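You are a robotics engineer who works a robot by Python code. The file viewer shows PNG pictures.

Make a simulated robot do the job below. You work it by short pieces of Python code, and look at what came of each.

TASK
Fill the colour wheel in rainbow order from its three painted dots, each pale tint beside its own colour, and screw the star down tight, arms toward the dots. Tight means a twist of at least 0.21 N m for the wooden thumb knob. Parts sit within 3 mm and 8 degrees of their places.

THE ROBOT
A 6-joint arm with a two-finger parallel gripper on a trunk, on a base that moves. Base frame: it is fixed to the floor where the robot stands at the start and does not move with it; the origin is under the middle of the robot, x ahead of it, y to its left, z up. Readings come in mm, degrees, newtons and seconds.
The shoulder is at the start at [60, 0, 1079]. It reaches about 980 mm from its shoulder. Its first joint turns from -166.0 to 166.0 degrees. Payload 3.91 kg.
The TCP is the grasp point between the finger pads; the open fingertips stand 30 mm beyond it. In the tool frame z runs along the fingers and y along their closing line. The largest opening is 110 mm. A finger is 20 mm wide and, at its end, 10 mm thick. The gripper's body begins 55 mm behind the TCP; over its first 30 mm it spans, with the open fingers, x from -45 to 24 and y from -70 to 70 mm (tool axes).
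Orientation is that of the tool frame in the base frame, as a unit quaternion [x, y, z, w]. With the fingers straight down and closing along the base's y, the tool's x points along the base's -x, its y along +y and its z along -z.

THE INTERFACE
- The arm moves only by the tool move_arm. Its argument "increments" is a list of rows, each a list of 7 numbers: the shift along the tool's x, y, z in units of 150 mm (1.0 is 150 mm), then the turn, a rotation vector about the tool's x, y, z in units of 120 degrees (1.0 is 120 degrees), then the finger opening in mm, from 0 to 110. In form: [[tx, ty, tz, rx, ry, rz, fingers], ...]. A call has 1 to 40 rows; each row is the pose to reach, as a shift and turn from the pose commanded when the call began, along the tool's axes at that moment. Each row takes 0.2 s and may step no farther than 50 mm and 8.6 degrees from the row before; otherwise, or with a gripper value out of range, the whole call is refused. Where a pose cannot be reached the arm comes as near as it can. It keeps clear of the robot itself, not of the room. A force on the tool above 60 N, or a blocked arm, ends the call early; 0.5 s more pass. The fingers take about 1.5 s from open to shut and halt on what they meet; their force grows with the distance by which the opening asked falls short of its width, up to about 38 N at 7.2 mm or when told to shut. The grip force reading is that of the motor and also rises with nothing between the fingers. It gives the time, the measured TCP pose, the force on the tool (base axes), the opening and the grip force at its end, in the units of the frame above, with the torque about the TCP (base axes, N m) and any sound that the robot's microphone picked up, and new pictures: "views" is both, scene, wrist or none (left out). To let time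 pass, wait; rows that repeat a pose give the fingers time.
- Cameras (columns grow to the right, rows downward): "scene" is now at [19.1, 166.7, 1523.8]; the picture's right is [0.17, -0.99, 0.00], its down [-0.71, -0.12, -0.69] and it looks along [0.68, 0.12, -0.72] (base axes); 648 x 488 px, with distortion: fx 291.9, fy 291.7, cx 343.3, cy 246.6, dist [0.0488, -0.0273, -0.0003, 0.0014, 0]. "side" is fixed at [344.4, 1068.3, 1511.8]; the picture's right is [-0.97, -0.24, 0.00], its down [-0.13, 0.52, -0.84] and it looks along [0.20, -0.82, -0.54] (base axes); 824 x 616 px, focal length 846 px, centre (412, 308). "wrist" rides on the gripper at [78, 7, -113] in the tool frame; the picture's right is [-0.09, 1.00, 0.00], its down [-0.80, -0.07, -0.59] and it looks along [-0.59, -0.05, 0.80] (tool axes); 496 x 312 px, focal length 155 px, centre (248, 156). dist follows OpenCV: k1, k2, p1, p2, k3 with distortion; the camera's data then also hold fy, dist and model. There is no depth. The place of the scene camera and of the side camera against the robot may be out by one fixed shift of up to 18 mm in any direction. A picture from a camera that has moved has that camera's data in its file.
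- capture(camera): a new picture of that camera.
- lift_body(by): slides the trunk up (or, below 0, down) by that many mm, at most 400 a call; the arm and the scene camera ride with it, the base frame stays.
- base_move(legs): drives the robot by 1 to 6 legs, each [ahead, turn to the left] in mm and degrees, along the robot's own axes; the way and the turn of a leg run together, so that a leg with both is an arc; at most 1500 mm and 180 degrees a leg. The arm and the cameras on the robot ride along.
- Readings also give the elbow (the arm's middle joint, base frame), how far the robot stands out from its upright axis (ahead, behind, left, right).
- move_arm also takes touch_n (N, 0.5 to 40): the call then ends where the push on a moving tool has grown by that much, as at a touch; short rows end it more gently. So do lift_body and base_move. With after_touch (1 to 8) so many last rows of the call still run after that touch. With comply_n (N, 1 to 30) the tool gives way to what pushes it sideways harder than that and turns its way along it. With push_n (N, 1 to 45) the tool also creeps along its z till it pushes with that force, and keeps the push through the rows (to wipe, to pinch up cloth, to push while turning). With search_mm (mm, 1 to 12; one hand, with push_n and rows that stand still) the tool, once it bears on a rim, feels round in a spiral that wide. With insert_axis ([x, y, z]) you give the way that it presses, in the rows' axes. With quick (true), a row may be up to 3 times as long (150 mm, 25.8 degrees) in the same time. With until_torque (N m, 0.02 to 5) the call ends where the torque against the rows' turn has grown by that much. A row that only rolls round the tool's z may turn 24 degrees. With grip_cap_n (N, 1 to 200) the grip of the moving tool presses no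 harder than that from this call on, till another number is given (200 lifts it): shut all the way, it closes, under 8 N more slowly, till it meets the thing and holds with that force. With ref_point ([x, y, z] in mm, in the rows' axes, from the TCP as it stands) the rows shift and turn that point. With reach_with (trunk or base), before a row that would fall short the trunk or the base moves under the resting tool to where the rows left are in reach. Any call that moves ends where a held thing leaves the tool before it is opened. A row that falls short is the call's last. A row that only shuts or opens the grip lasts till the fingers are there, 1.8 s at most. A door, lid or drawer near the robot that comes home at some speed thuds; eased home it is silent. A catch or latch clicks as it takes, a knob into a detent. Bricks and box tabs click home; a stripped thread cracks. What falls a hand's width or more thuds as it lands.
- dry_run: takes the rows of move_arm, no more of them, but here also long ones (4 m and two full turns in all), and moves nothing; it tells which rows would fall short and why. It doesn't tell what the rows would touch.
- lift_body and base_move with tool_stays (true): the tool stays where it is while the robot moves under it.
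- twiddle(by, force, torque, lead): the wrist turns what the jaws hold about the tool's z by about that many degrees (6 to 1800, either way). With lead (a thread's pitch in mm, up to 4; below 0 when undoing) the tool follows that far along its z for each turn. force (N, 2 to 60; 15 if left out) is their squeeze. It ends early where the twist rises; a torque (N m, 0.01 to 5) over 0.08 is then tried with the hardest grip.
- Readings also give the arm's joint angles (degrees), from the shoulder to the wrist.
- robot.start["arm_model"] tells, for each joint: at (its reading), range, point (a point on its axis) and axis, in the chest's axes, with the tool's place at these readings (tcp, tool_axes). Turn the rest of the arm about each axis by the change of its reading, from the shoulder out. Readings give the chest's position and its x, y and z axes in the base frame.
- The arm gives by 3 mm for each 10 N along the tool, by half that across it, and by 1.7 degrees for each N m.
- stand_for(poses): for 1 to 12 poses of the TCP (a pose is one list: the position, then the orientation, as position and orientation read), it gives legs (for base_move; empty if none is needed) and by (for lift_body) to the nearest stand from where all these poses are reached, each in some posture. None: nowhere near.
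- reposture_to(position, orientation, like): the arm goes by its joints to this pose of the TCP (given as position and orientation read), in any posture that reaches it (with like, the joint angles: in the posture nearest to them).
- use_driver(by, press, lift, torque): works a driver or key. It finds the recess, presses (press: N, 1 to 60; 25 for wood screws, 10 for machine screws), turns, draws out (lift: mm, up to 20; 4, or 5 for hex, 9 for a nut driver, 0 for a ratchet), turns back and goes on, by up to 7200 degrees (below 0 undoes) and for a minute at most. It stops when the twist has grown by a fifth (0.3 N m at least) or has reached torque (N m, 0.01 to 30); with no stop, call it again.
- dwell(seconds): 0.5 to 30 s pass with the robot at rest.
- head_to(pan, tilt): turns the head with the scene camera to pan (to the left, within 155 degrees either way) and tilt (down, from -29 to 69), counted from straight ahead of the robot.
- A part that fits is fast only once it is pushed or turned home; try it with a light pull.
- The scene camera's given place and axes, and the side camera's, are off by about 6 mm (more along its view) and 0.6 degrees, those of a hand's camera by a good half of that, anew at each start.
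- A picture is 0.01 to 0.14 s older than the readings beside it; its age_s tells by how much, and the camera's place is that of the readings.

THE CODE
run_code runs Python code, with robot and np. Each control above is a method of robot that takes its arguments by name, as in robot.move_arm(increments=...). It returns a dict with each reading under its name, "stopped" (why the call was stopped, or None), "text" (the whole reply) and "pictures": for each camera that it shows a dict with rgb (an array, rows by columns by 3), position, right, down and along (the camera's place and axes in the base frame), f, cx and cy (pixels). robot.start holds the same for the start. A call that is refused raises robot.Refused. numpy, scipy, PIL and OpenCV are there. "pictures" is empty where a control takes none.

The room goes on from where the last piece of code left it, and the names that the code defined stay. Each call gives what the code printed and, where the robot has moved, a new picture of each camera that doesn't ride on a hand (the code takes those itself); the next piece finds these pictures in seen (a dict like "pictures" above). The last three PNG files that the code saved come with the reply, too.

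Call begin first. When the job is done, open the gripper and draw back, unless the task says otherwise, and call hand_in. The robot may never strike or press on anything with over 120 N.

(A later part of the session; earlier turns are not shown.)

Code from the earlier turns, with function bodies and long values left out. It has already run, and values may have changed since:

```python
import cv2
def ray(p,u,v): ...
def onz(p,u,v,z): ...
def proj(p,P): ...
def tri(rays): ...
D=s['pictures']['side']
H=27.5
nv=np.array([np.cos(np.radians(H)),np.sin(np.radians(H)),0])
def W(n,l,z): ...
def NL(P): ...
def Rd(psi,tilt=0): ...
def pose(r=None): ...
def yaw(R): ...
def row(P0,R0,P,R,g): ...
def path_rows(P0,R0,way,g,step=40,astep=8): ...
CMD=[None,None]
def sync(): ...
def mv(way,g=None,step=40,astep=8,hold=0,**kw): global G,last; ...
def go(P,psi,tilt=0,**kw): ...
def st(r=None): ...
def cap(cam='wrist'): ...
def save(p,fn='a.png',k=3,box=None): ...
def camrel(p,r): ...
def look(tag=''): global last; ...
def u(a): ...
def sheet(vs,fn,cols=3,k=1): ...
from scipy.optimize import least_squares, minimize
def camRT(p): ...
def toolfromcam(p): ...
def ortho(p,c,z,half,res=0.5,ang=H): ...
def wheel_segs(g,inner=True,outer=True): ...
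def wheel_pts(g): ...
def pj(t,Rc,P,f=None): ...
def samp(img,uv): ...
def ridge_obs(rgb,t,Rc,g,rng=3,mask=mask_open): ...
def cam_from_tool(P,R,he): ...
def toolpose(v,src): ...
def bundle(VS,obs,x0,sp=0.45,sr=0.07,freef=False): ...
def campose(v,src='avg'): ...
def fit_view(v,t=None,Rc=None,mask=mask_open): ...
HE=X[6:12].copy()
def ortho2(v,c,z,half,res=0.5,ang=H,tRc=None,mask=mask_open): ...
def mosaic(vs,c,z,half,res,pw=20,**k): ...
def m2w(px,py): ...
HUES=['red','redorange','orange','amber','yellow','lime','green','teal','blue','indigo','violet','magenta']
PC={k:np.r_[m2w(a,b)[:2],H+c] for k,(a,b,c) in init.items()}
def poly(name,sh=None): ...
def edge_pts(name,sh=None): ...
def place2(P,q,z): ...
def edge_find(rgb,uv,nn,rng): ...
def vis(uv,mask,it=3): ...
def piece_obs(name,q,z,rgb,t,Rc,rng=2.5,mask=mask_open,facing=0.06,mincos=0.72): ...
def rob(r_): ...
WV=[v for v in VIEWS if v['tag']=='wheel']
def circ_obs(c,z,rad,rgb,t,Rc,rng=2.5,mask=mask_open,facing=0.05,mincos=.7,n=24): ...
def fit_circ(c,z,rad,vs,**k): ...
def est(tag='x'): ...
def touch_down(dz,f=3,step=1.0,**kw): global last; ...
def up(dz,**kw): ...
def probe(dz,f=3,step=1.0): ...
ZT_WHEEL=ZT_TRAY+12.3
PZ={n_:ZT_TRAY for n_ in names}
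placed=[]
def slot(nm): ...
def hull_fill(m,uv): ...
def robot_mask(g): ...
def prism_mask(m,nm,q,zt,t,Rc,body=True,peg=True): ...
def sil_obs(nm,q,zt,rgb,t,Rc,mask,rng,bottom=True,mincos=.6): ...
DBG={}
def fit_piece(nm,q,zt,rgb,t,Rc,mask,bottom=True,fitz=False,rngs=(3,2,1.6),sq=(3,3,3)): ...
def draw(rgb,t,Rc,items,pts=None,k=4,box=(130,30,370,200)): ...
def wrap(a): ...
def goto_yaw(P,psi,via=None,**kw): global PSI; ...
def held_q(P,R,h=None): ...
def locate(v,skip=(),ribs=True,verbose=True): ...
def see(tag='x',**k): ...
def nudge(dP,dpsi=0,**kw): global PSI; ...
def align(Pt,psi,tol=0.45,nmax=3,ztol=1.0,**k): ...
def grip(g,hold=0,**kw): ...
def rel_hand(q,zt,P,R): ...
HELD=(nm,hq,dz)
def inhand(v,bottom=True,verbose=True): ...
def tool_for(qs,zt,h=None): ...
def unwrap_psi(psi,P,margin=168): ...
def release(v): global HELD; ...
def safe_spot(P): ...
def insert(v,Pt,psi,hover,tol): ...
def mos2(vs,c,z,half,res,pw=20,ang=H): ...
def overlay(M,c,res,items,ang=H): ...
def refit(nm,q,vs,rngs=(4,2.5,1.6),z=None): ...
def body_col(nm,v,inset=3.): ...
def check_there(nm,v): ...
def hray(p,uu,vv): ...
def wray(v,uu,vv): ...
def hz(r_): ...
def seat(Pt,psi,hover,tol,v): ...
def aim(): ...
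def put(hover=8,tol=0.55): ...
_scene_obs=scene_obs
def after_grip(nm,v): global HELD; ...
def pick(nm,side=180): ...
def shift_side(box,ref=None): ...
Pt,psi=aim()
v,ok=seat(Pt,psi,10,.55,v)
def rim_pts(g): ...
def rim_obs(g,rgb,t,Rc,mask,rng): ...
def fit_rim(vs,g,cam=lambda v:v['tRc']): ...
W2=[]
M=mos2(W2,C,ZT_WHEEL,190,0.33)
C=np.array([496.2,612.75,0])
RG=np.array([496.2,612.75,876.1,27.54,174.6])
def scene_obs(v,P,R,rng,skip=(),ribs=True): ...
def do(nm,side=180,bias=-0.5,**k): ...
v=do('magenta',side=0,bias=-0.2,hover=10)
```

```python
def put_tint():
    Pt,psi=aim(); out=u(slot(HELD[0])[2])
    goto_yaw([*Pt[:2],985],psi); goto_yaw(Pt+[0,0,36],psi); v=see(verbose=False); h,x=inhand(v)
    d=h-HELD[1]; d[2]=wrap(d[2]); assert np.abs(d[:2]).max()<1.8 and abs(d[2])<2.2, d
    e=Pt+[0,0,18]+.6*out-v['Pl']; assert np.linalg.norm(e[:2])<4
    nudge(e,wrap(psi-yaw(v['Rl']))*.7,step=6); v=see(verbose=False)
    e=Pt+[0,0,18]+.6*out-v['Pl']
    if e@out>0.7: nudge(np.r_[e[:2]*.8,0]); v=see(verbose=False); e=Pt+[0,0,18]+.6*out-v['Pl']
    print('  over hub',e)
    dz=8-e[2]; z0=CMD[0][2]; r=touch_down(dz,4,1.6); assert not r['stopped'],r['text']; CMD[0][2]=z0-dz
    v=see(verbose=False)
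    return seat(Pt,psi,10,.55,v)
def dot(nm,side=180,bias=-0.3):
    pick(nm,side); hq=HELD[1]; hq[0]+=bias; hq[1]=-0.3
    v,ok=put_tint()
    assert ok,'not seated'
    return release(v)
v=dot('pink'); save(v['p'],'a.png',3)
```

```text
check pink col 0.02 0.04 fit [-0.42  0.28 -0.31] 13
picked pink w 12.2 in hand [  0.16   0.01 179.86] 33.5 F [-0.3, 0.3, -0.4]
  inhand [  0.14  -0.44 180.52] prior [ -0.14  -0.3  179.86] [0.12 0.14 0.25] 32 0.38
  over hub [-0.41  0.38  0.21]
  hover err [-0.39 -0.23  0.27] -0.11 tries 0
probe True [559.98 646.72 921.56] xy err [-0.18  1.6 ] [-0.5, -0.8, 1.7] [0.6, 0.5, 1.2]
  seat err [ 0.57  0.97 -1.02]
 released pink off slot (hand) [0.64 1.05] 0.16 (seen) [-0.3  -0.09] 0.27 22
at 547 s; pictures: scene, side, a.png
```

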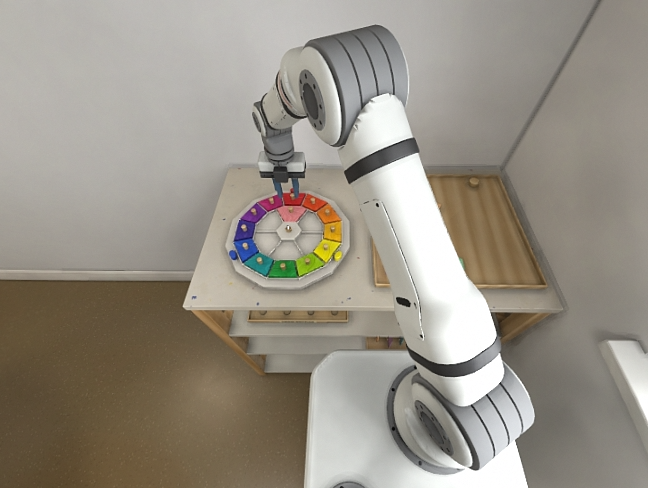

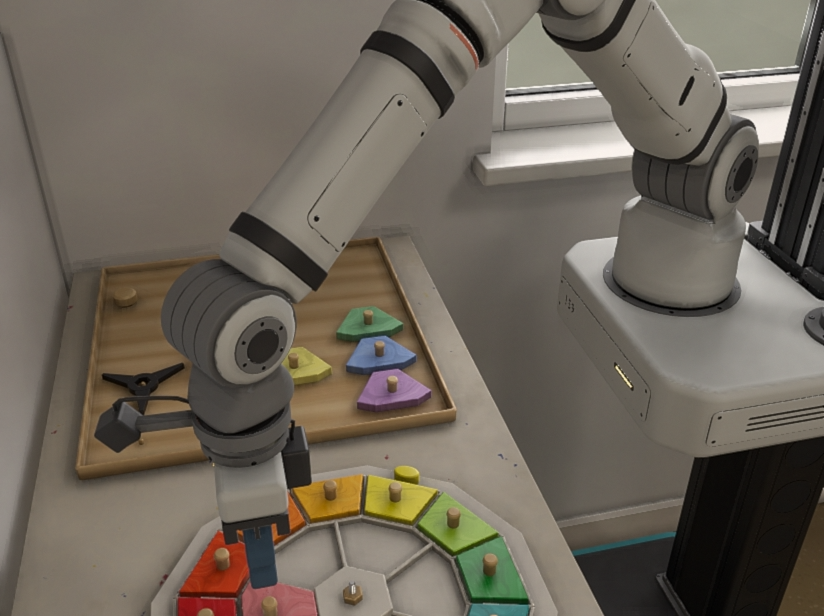

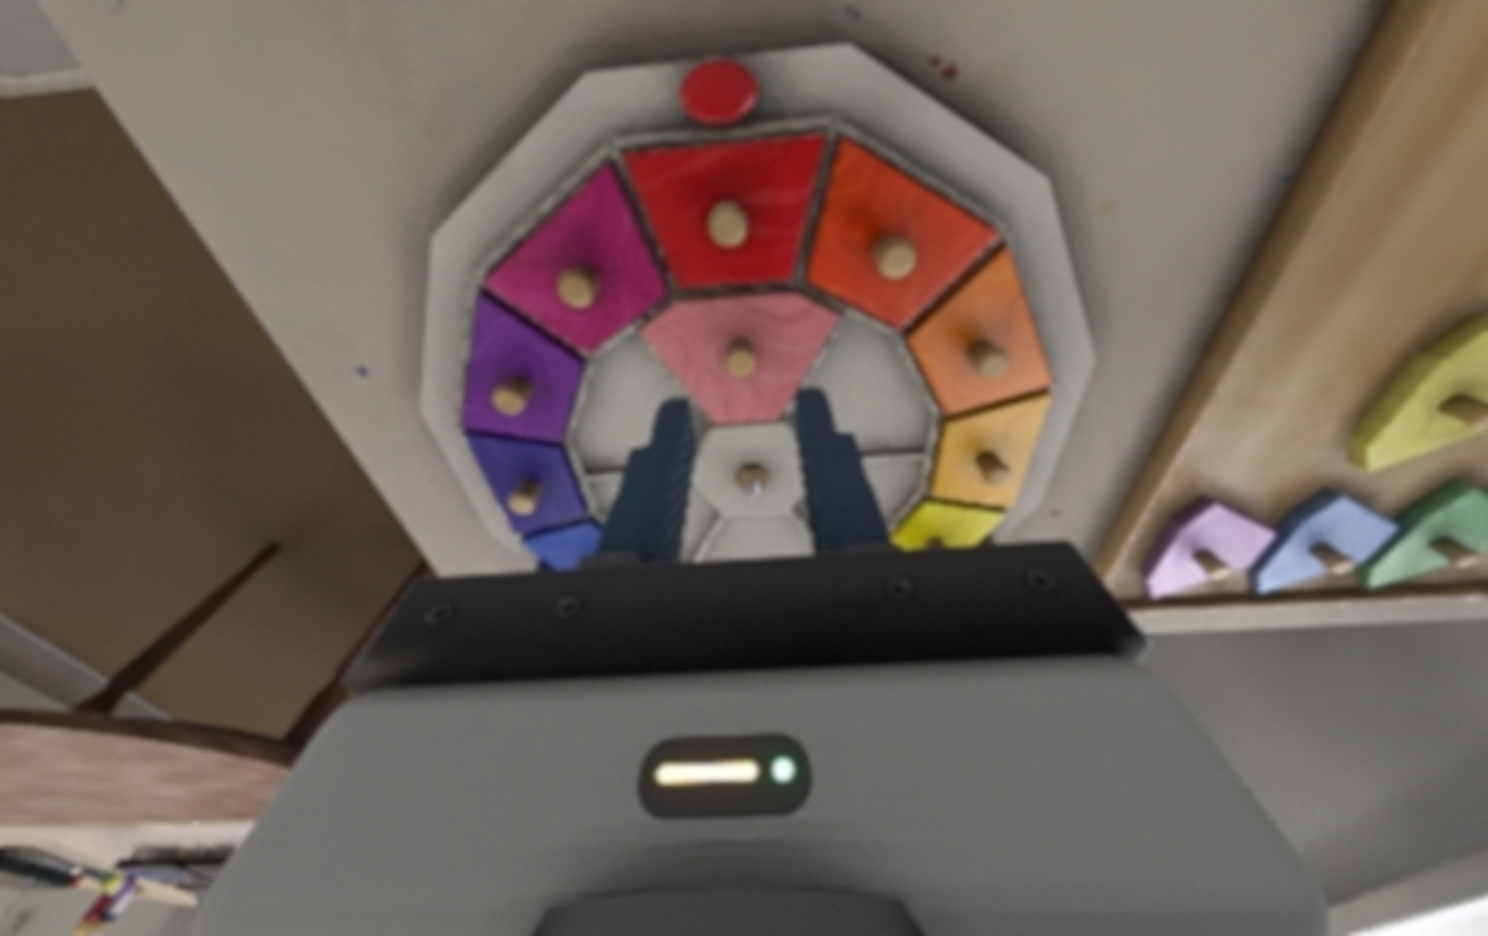

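```python
_insert=insert
def insert(v,Pt,psi,hover,tol):
    v,ok=_insert(v,Pt,psi,hover,tol); e=v['Pl'][2]-Pt[2]
    return v,(-2.2<e<1.2)
vs=[dot('peach',side=0,bias=0),dot('paleyellow')]; sheet(vs,'a.png',2,1.5)
```

```text
check peach col 0.01 0.02 fit [ 0.13 -0.04  0.26] 21
picked peach w 11.8 in hand [  0.71  -0.4  359.75] 32.3 F [-0.4, 0.0, 1.2]
  inhand [  0.54   0.03 359.87] prior [  0.71  -0.3  359.75] [0.08 0.08 0.21] 37 0.23
  over hub [-0.74 -0.68  0.44]
  hover err [ 0.08  0.05 -0.27] -0.07 tries 0
probe True [556.1  574.77 921.37] xy err [0.35 0.72] [0.2, -0.2, 1.3] [1.2, -0.2, 0.6]
  seat err [-0.39  0.33  0.44]
 released peach off slot (hand) [-0.39  0.43] 0.07 (seen) [0.41 0.45] 0.32 23
  check paleyellow col 0.01 0.04 fit [ 0.12 -0.07  0.25] 12
picked paleyellow w 11.5 in hand [  0.24   0.38 180.15] 33.2 F [0.4, 0.4, 0.2]
  inhand [  0.04   0.13 179.88] prior [ -0.06  -0.3  180.15] [0.11 0.07 0.2 ] 32 0.14
  over hub [-1.21  0.09 -0.01]
  hover err [-0.18  0.18  0.1 ] -0.23 tries 1
probe True [492.47 542.33 921.09] xy err [0.15 1.71] [-0.1, 0.3, 1.1] [-0.8, 0.0, 0.5]
  seat err [-0.1   0.66 -0.26]
 released paleyellow off slot (hand) [-0.18  0.66] 0.27 (seen) [-0.52  0.4 ] 0.34 23
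at 602 s; pictures: scene, side, a.png
```

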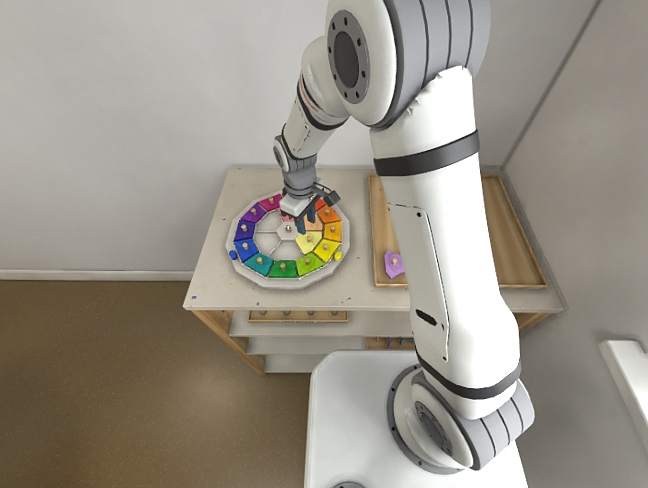

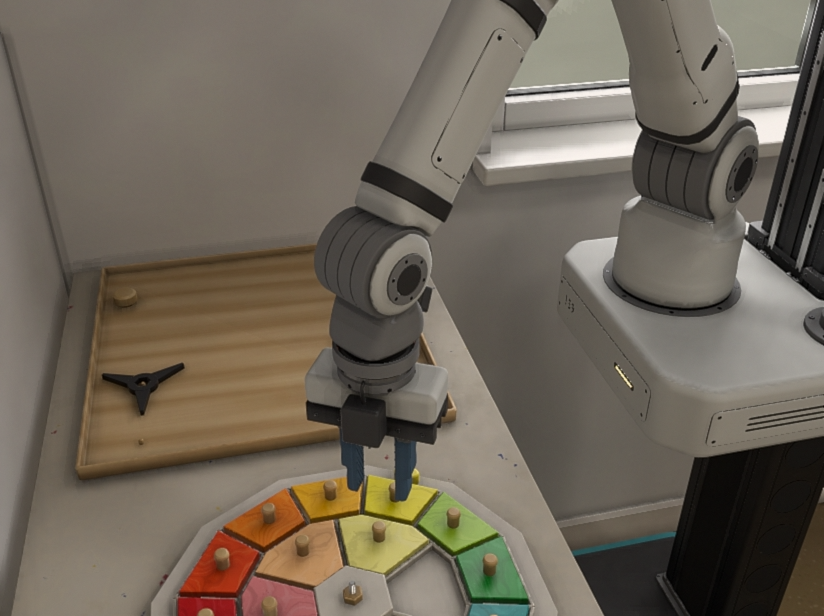

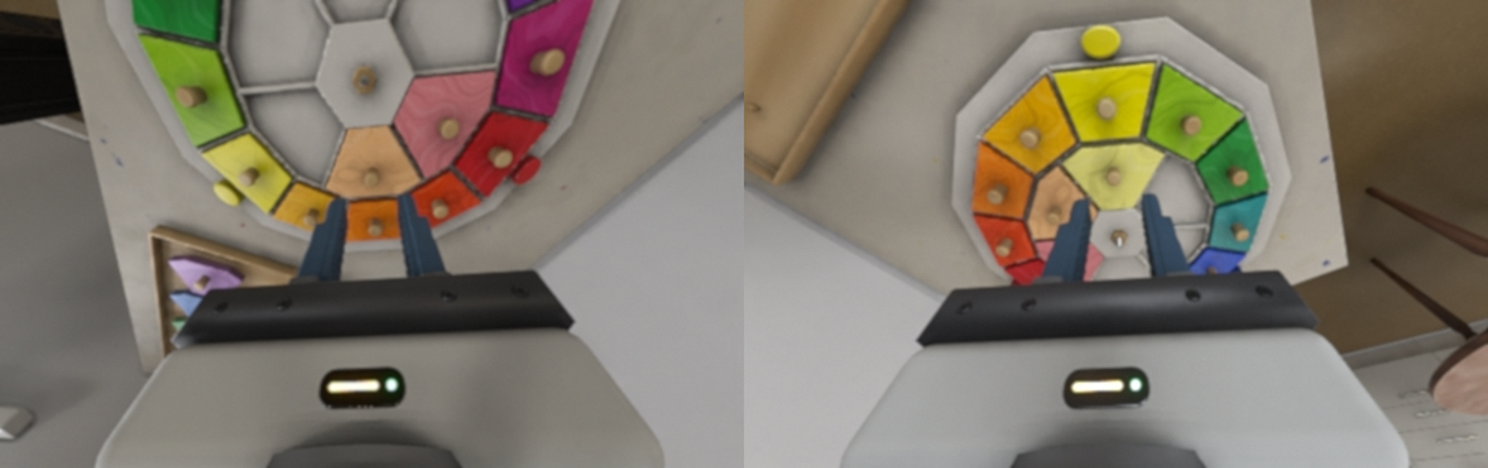

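```python
vs=[dot('mint'),dot('paleblue'),dot('lilac')]; sheet(vs,'a.png',2,1.5)
```

```text
check mint col 0.02 0.03 fit [-0.08  0.03  0.  ] 13
picked mint w 11.9 in hand [  0.95  -0.38 179.83] 32.3 F [-0.7, 0.4, 0.5]
  inhand [ -0.31  -0.1  179.55] prior [  0.65  -0.3  179.83] [0.09 0.11 0.21] 32 0.20
  over hub [-0.16  0.1   0.65]
  hover err [ 0.26 -0.42 -0.14] 0.29 tries 0
probe True [432.23 579.18 920.44] xy err [0.22 0.39] [-0.4, -0.5, 1.1] [0.2, -0.9, 2.1]
  seat err [ 0.63  0.16 -0.59]
 released mint off slot (hand) [0.56 0.14] -0.24 (seen) [ 1.49 -0.71] 0.14 13
  check paleblue col 0.02 0.04 fit [-0.07 -0.29 -0.09] 12
picked paleblue w 11.8 in hand [  0.27  -0.01 179.65] 33.6 F [0.1, -0.3, 0.4]
  inhand [  0.31  -0.41 180.27] prior [ -0.03  -0.3  179.65] [0.09 0.11 0.21] 32 0.19
  over hub [ 0.58 -0.51  0.13]
  hover err [-0.46  0.48 -0.58] -0.35 tries 4
probe True [435.95 650.21 922.16] xy err [0.21 0.24] [-0.1, -0.5, 0.7] [0.4, 0.1, 1.4]
  seat err [ 0.78 -0.87 -0.39]
 released paleblue off slot (hand) [ 0.81 -0.74] 0.30 (seen) [ 0.22 -0.87] 0.55 24
  check lilac col 0.01 0.03 fit [-0.24 -0.24 -0.06] 13
picked lilac w 11.7 in hand [  1.15   0.02 180.04] 33.4 F [-0.2, -0.4, 1.1]
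  inhand [  0.92  -0.26 180.24] prior [  0.85  -0.3  180.04] [0.11 0.08 0.2 ] 32 0.25
  over hub [-0.11 -2.31 -0.96]
  hover err [0.2  0.02 0.57] 0.31 tries 3
probe True [498.27 685.22 927.13] xy err [-0.63  0.67] [1.4, -0.1, -0.3] [2.1, 1.4, -0.8]
  seat err [-0.11  0.51  3.74]
  caught, side force [1.9 1.1 0. ]
  hover err [-0.44 -0.01  0.84] -0.11 tries 0
probe True [498.8  685.65 923.58] xy err [-1.25  0.81] [-0.5, 0.3, 1.4] [-0.4, -1.4, -0.2]
  seat err [-0.15  0.13  0.29]
 released lilac off slot (hand) [0.47 0.6 ] 0.14 (seen) [ 0.18 -0.25] 0.35 21
at 696 s; pictures: scene, side, a.png
```

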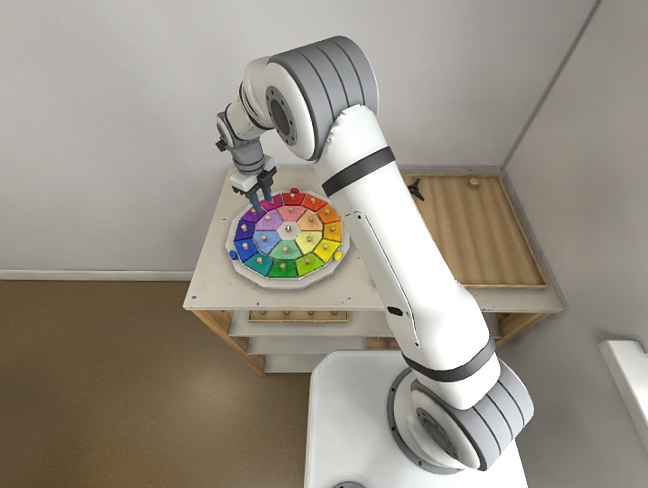

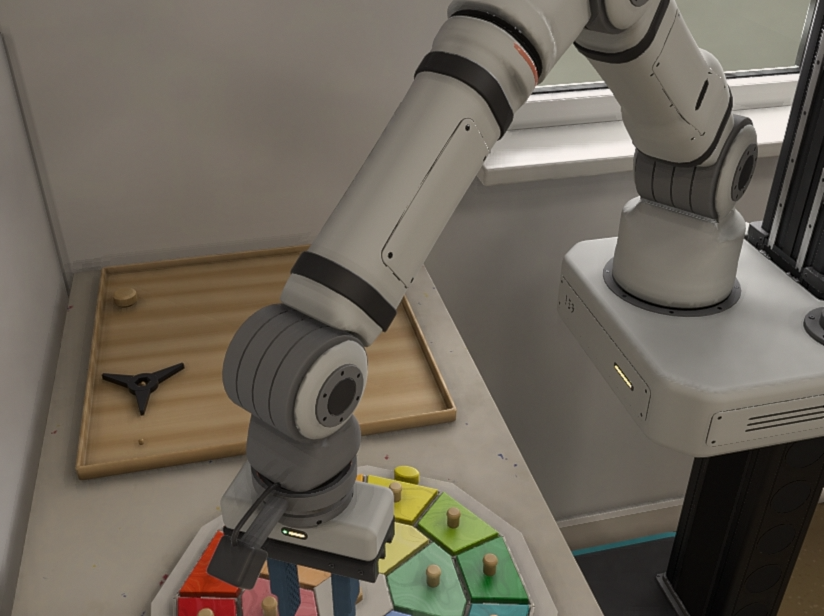

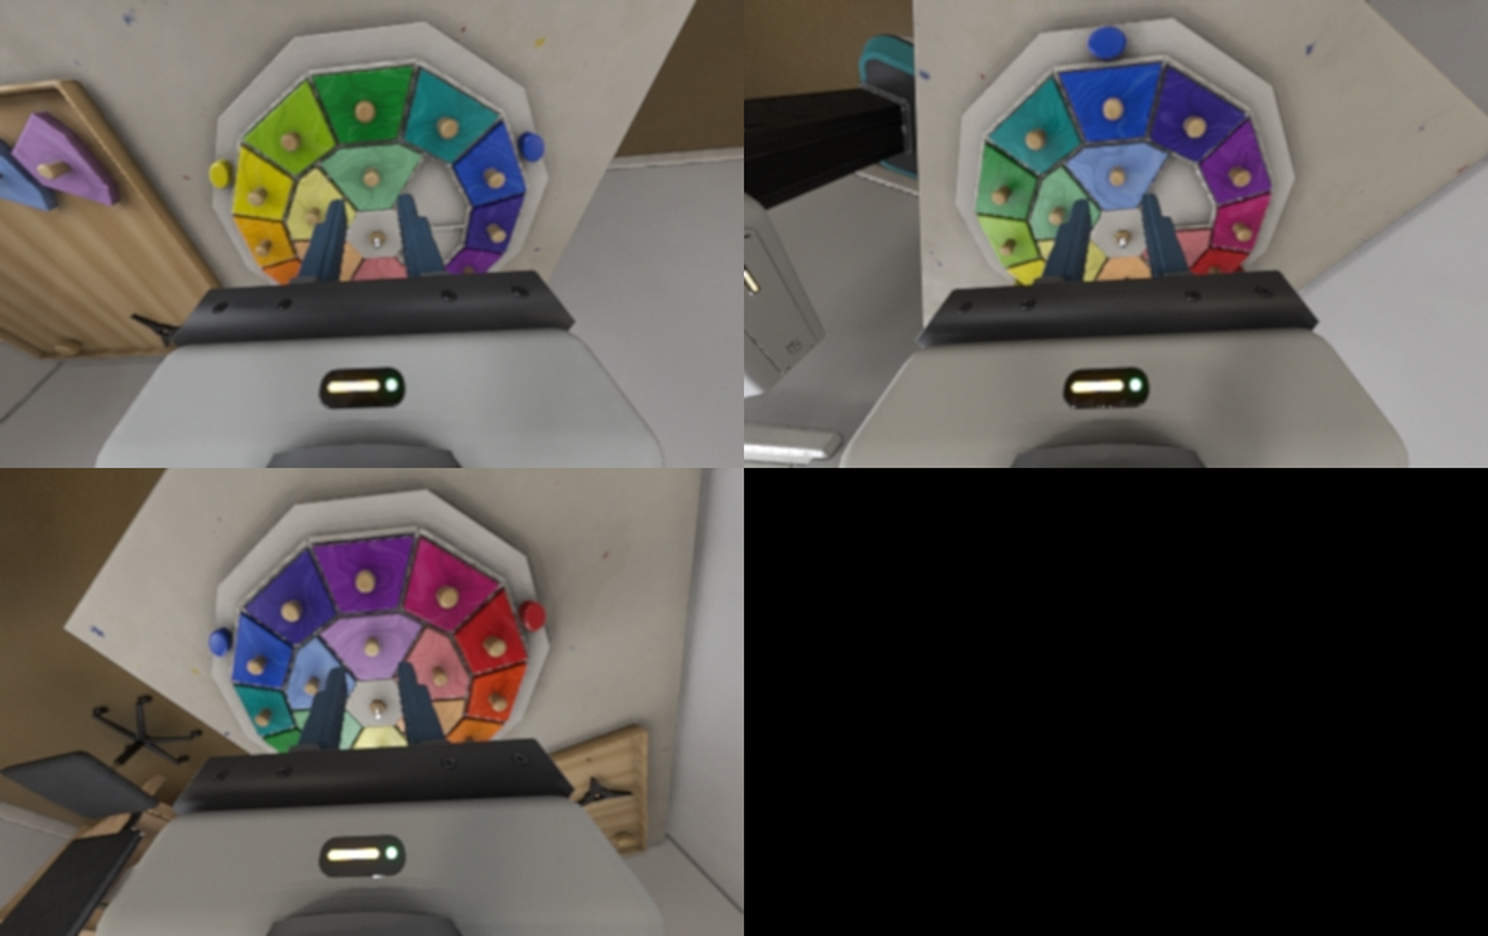

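```python
W3=[]
for dpsi,off,z in [(-120,45,960),(-60,0,960),(0,60,960),(60,0,960),(120,45,960),(180,0,960),(90,-30,965),(0,-30,965)]:
    goto_yaw(C+[0,0,z]+off*u(H+dpsi),H+dpsi,g=110); W3.append(see())
def crop_at(v,P,half=30,k=6):
    uv=pj(*v['tRc'],np.array([P]))[0]
    Mx=np.array([[1/k,0,uv[0]-half],[0,1/k,uv[1]-half]])
    return cv2.warpAffine(v['p']['rgb'],Mx,(2*half*k,2*half*k),flags=cv2.INTER_CUBIC|cv2.WARP_INVERSE_MAP)
sheet([crop_at(v,C+[0,0,898],24,8) for v in W3],'a.png',4)
sheet([ortho2(v,C,898,24,.125,tRc=v['tRc'])[0] for v in W3],'b.png',4)
```

```text
loc d [ 1.13 -0.46 -0.5   0.09 -0.01 -0.03] n 290 ribs 0 res 0.53 vs cmd [ 0.98  0.11 -1.78]
  loc d [ 0.85  1.11  0.18  0.06  0.09 -0.08] n 331 ribs 0 res 0.56 vs cmd [-0.61  0.88 -1.23]
  loc d [ 0.03 -0.41 -0.11  0.   -0.01  0.09] n 337 ribs 0 res 0.40 vs cmd [-0.26  1.48 -0.56]
  loc d [ 1.02 -0.28  0.17 -0.09 -0.02  0.06] n 329 ribs 0 res 0.44 vs cmd [ 0.58  1.02 -1.62]
  loc d [ 0.62 -0.38  0.31 -0.06 -0.    0.05] n 318 ribs 0 res 0.53 vs cmd [0.32 1.99 0.07]
  loc d [ 1.01  0.41 -0.45  0.02 -0.04  0.13] n 331 ribs 0 res 0.50 vs cmd [ 0.59  1.5  -1.61]
  loc d [ 0.98 -0.02 -0.89 -0.08  0.01  0.05] n 342 ribs 1 res 0.49 vs cmd [ 1.08  0.54 -1.43]
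  loc d [ 0.24 -0.33  0.03 -0.04  0.02  0.03] n 287 ribs 4 res 0.61 vs cmd [ 0.4   0.45 -1.18]
at 717 s; pictures: scene, side, a.png, b.png
```

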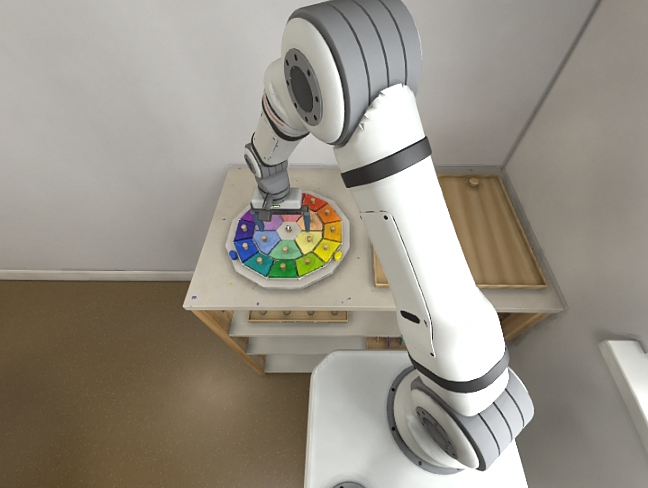

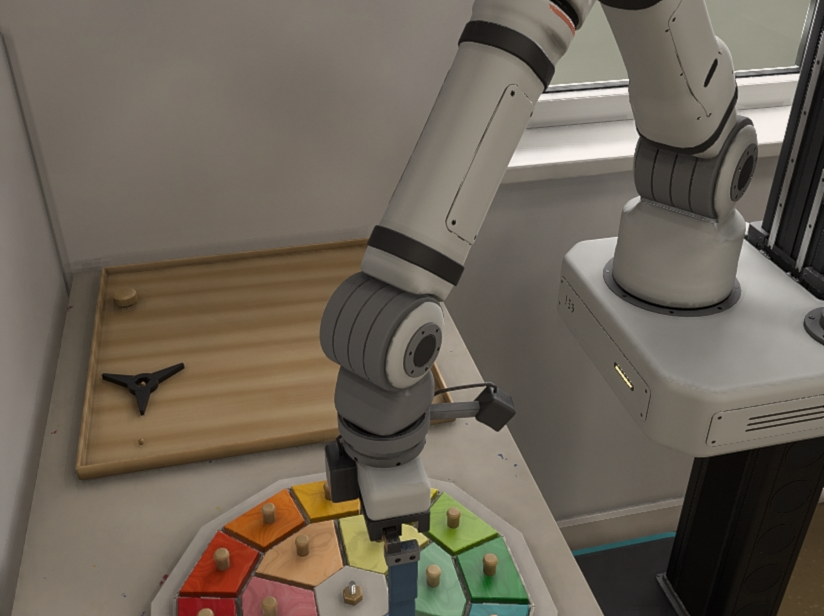

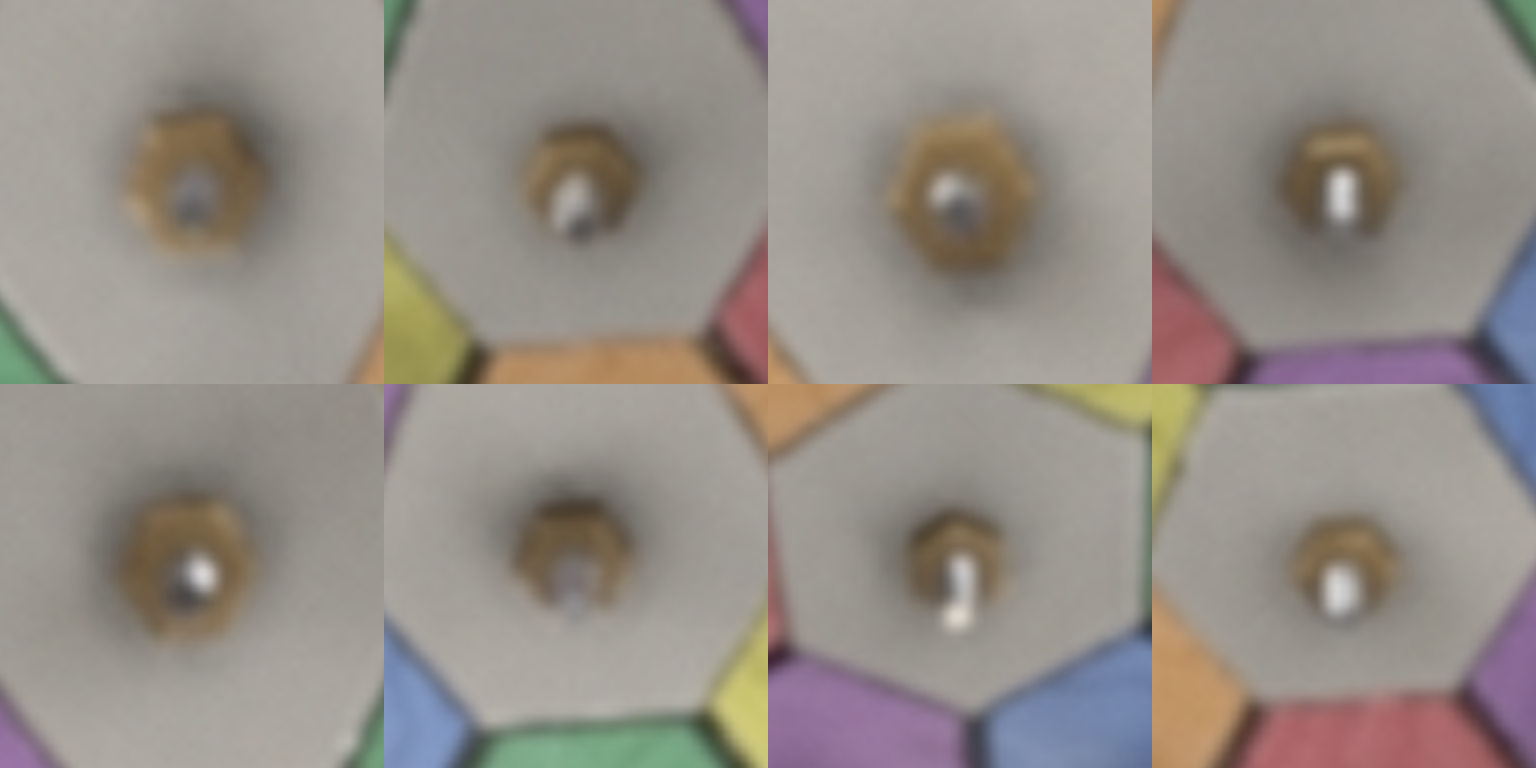

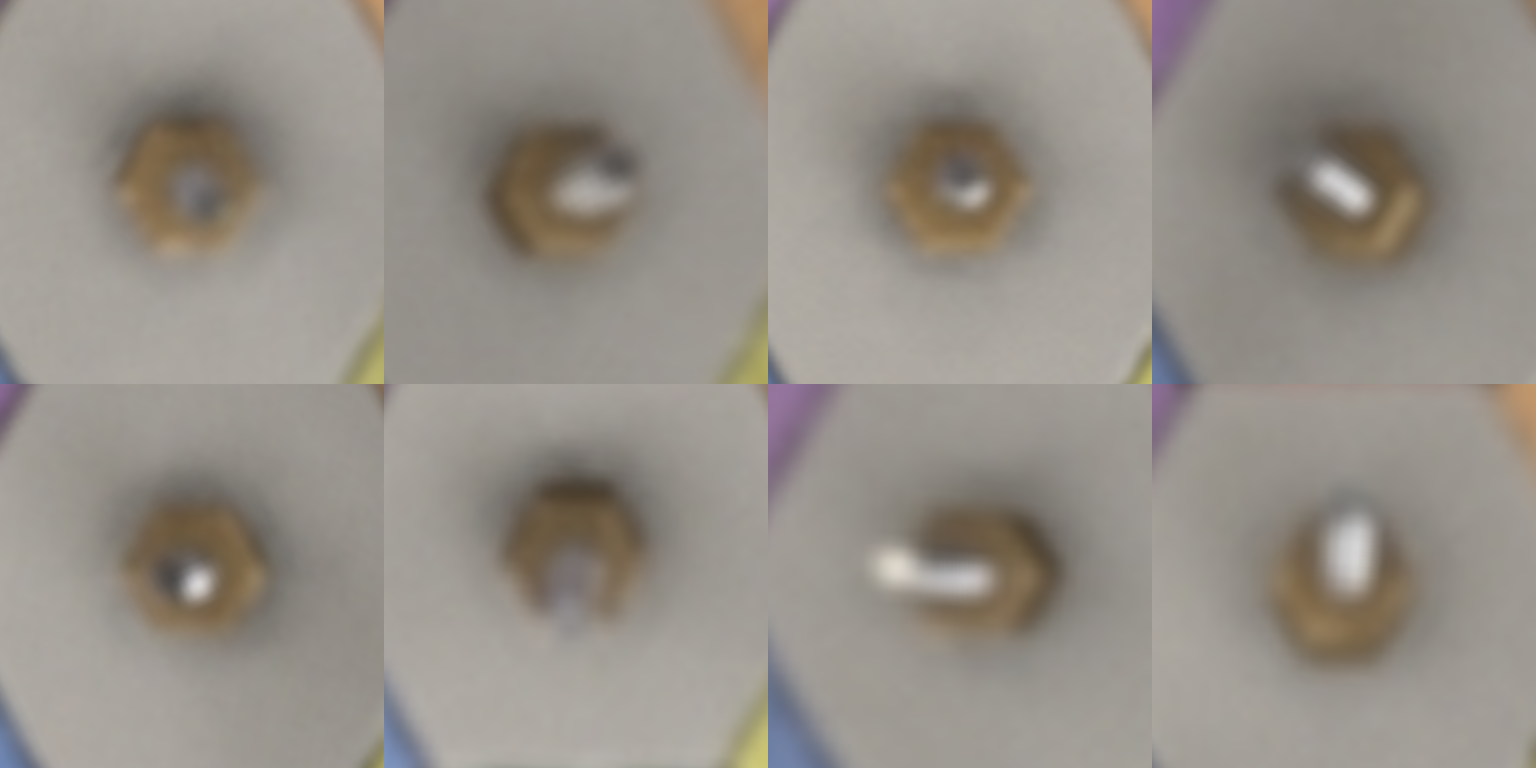

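```python
SP=m2w(398,251); print(NL(SP))
goto_yaw(SP+[0,0,985],H)
SV=[]
for dpsi,off,z in [(0,0,940),(0,35,935),(-60,40,935),(-90,0,940),(-90,60,935),(-90,-40,935),(60,35,935),(90,0,940),(90,60,935),(90,-40,935),(0,-40,935)]:
    goto_yaw(SP+[0,0,z]+off*u(H+dpsi),H+dpsi,g=110); v=est('star'); v['held']=None; v['tRc']=campose(v); SV.append(v)
sheet([crop_at(v,SP+[0,0,876],64,3) for v in SV],'a.png',4)
sheet([ortho2(v,SP,876,64,1/3,tRc=v['tRc'])[0] for v in SV],'b.png',4)
```

```text
[909.4 -69.4   0. ]
at 743 s; pictures: scene, side, a.png, b.png
```

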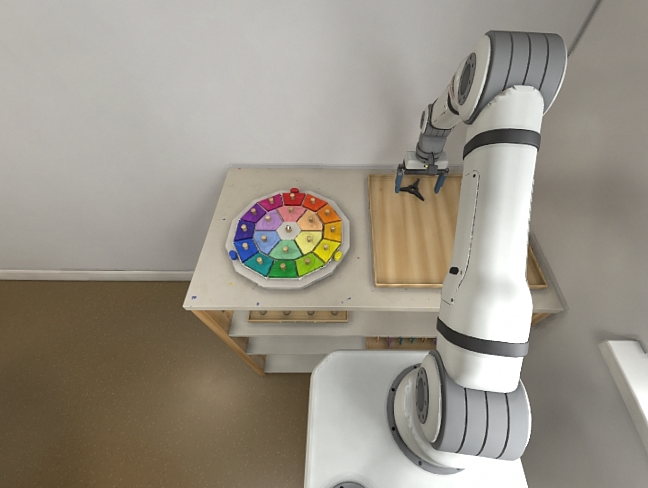

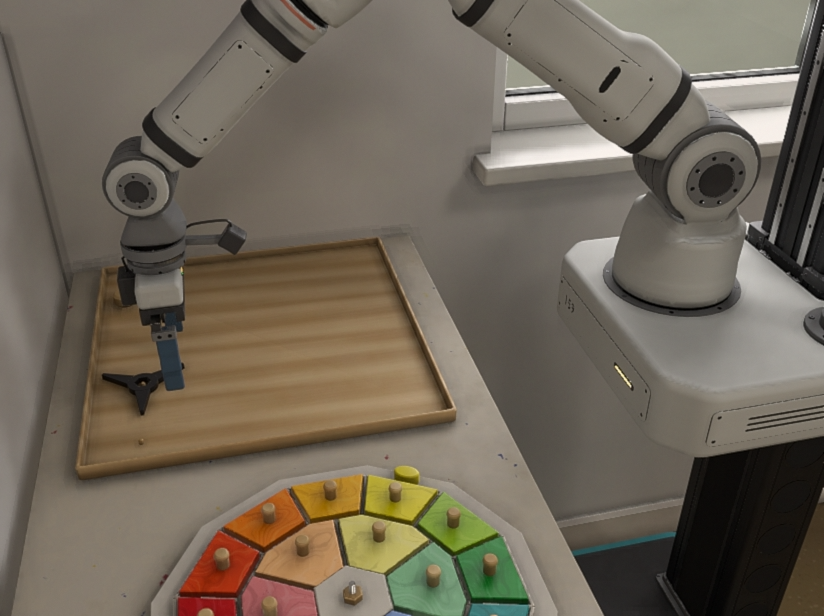

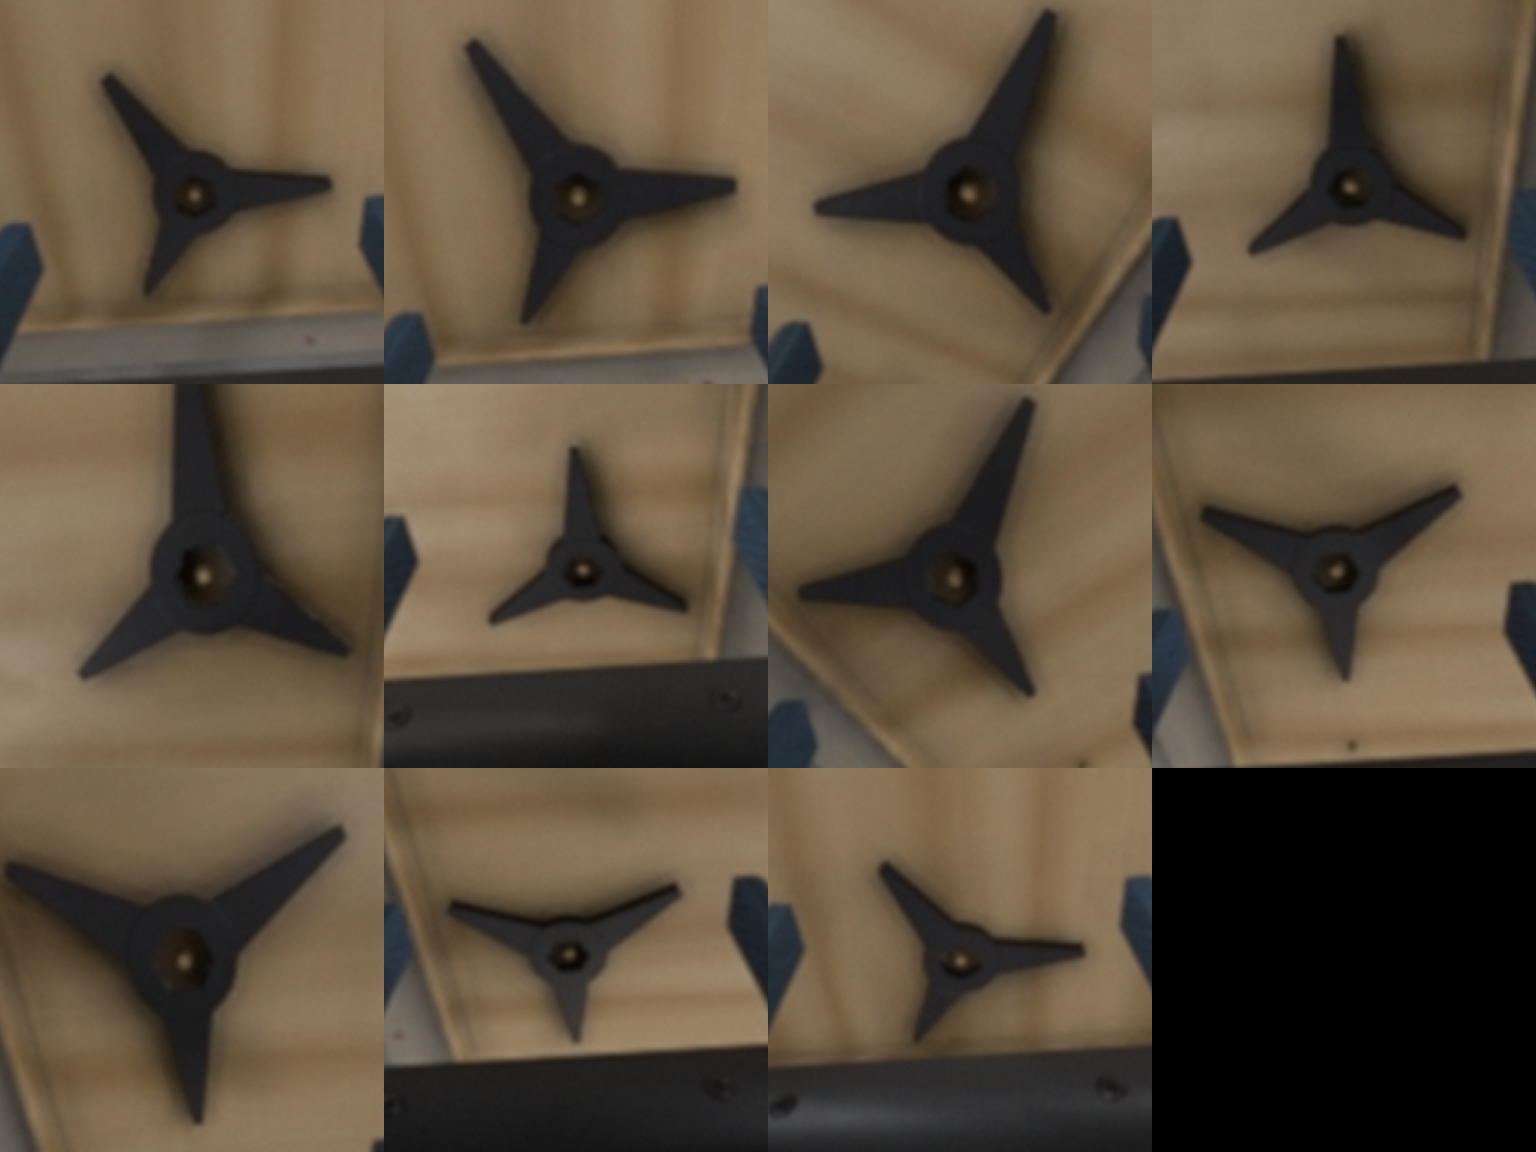

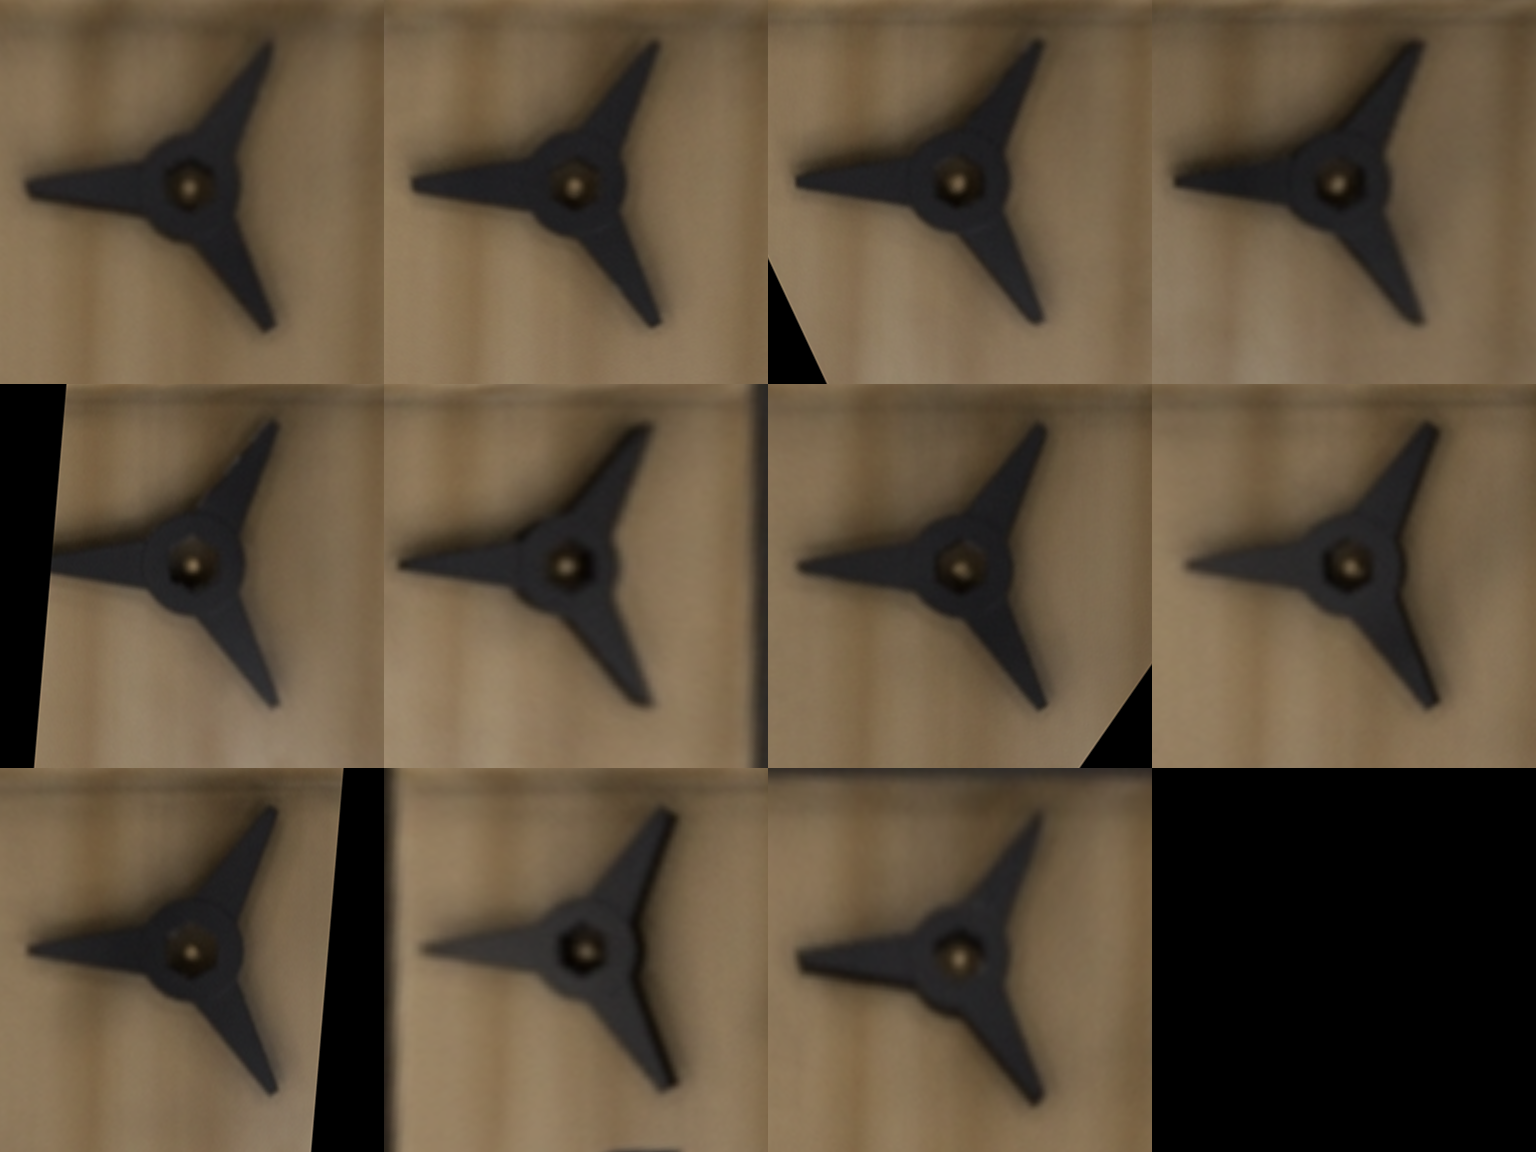

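```python
# star params: x,y,ang,ztop_arm,zbot_arm,w20,w50,Rh,ztop_hub,zbot_hub
def star_pts(g):
    P=[];N=[];K=[]
    for k in range(3):
        A=g[2]+120*k; a=u(A); b=u(A+90)
        for sg in (1,-1):
            for r_ in np.arange(21,50.1,3.6):
                w=g[5]+(g[6]-g[5])*(r_-20)/30; P.append(r_*a+sg*w*b); n_=sg*b+a*.16; N.append(n_/np.linalg.norm(n_)); K.append(0)
        for d in (-16,-8,0,8,16):
            P.append(g[7]*u(A+60+d)); N.append(u(A+60+d)); K.append(1)
    return np.array(P)+[g[0],g[1],0],np.array(N),np.array(K)
def star_z(g,K,near): return np.where(K==0,np.where(near,g[4],g[3]),np.where(near,g[9],g[8]))
def star_obs(g,rgb,t,Rc,mask,rng):
    P,N,K=star_pts(g); P[:,2]=g[3]; d=t-P; d/=np.linalg.norm(d,axis=1)[:,None]; near=(d*N).sum(1)>0
    P[:,2]=star_z(g,K,near); uv=pj(t,Rc,P); ix=np.where(vis(uv,mask))[0]
    uv=uv[ix]; T=np.c_[-N[ix,1],N[ix,0],0*ix]; tv=pj(t,Rc,P[ix]+T)-uv; tv/=np.linalg.norm(tv,axis=1)[:,None]
    nn=np.stack([-tv[:,1],tv[:,0]],1); nn*=np.sign((nn*(pj(t,Rc,P[ix]+N[ix])-uv)).sum(1))[:,None]
    s_,m=edge_find(rgb,uv,nn,rng); k=(np.abs(s_)<rng-.15)&(m>4)
    return ix[k],near[ix][k],(uv+s_[:,None]*nn)[k],nn[k]
def fit_star(vs,g,free,rngs=(3.5,2.2,1.6)):
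    g=np.array(g,float)
    for rng in rngs:
        ob=[(v['tRc'],star_obs(g,v['p']['rgb'],*v['tRc'],robot_mask(v['g']),rng)) for v in vs]
        def f(x):
            gg=g.copy(); gg[free]=x; P,N,K=star_pts(gg); out=[]
            for c_,(ix,near,o,nn) in ob:
                Q=P[ix].copy(); Q[:,2]=star_z(gg,K[ix],near); out.append(((pj(*c_,Q)-o)*nn).sum(1))
            return np.concatenate(out)
        r_=least_squares(f,g[free],loss='soft_l1',f_scale=.3); g[free]=r_.x
    DBG['o']=ob[-1][1][2]
    return g,r_.fun.std(),len(r_.fun)
SG,sd,n=fit_star(SV,[*(SP+2*nv)[:2],H-30,874,868,7.3,2.3,17,874,866],list(range(10))); print(SG,sd,n,NL(np.r_[SG[:2],0]))
for v in SV: print(fit_star([v],SG,[0,1,2])[0][:3]-SG[:3])
M=mos2(SV,SG,SG[8],30,.06,pw=60,ang=SG[2]); save(np.clip(M.astype(float)*2,0,255).astype(np.uint8),'a.png',1)
```

```text
[842.06 360.27  -2.55 873.03 866.43   7.93   2.81  17.57 873.36 866.05] 0.42396585430479344 731 [913.28 -69.26   0.  ]
[-0.26  0.49  0.13]
[0.18 0.05 0.13]
[ 0.45 -0.33 -0.11]
[-0.51 -0.41  0.04]
[ 0.3  -1.21  0.1 ]
[-0.22  0.17 -0.1 ]
[-0.11  0.38 -0.02]
[ 0.12 -0.2  -0.05]
[-0.44  0.27  0.01]
[ 0.17 -0.34 -0.07]
[-0.11 -0.13  0.04]
at 743 s; pictures: a.png
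```

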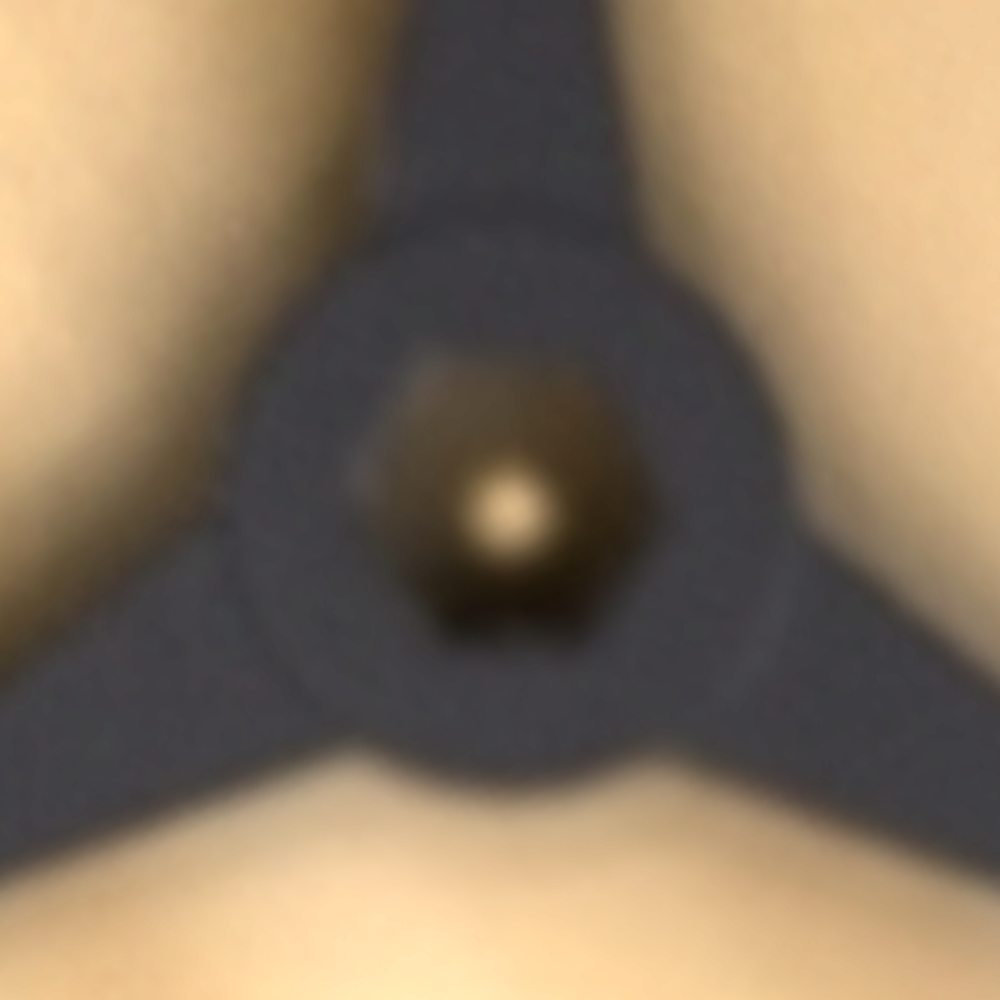

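```python
def see_star(z=None):
    v=est('star'); v['held']=None; v['tRc']=campose(v); g,sd,n=fit_star([v],SG,[0,1,2])
    d=v['Ra'].inv().apply(np.r_[g[:2],g[8]]-v['Pa']); rel=np.array([-d[0],d[1],wrap(g[2]-yaw(v['Ra']))]); v['rel']=rel; v['dz']=d[2]
    print('  star: vs map',g[:3]-SG[:3],'in hand frame',rel,'z',v['Pa'][2],'sd %.2f'%sd,n); return v
psi=SG[2]; PG=np.r_[SG[:2],0]+11.3*u(psi)
goto_yaw(PG+[0,0,935],psi,g=48); goto_yaw(PG+[0,0,912],psi); v=see_star()
e=np.r_[PG[:2],912]-v['Pa']; ev=(v['rel'][0]+11.3)*u(psi)+v['rel'][1]*u(psi+90); print(e,ev)
r=mv([(CMD[0]+np.r_[ev[:2],e[2]-12],CMD[1])],step=3,touch_n=4); v=see_star(); st()
save(v['p'],'a.png',7,(150,50,350,190))
```

```text
star: vs map [-0.04 -0.9  -0.01] in hand frame [-11.45  -2.48  -0.02] z 910.5989308945996 sd 0.14 69
[-0.39 -1.5   1.4 ] [-0.26 -2.47 -0.  ]
  star: vs map [-0.24 -1.03  0.2 ] in hand frame [-11.44   0.55  -0.03] z 899.8996326886778 sd 0.16 68
t 747.0 P [853.6 358.6 900.1] yaw -2.29 z [ -0.23   0.   -57.3 ] err [ 0.51  1.31 -1.3 ] F [-0.6, -0.2, -0.6] T [0.02, 0.01, -0.03] w 48.2 gf 0.0 J [6.7, 57.0, 0.0, 72.9, 0.2, 50.3, 23.3]
at 747 s; pictures: scene, side, a.png
```

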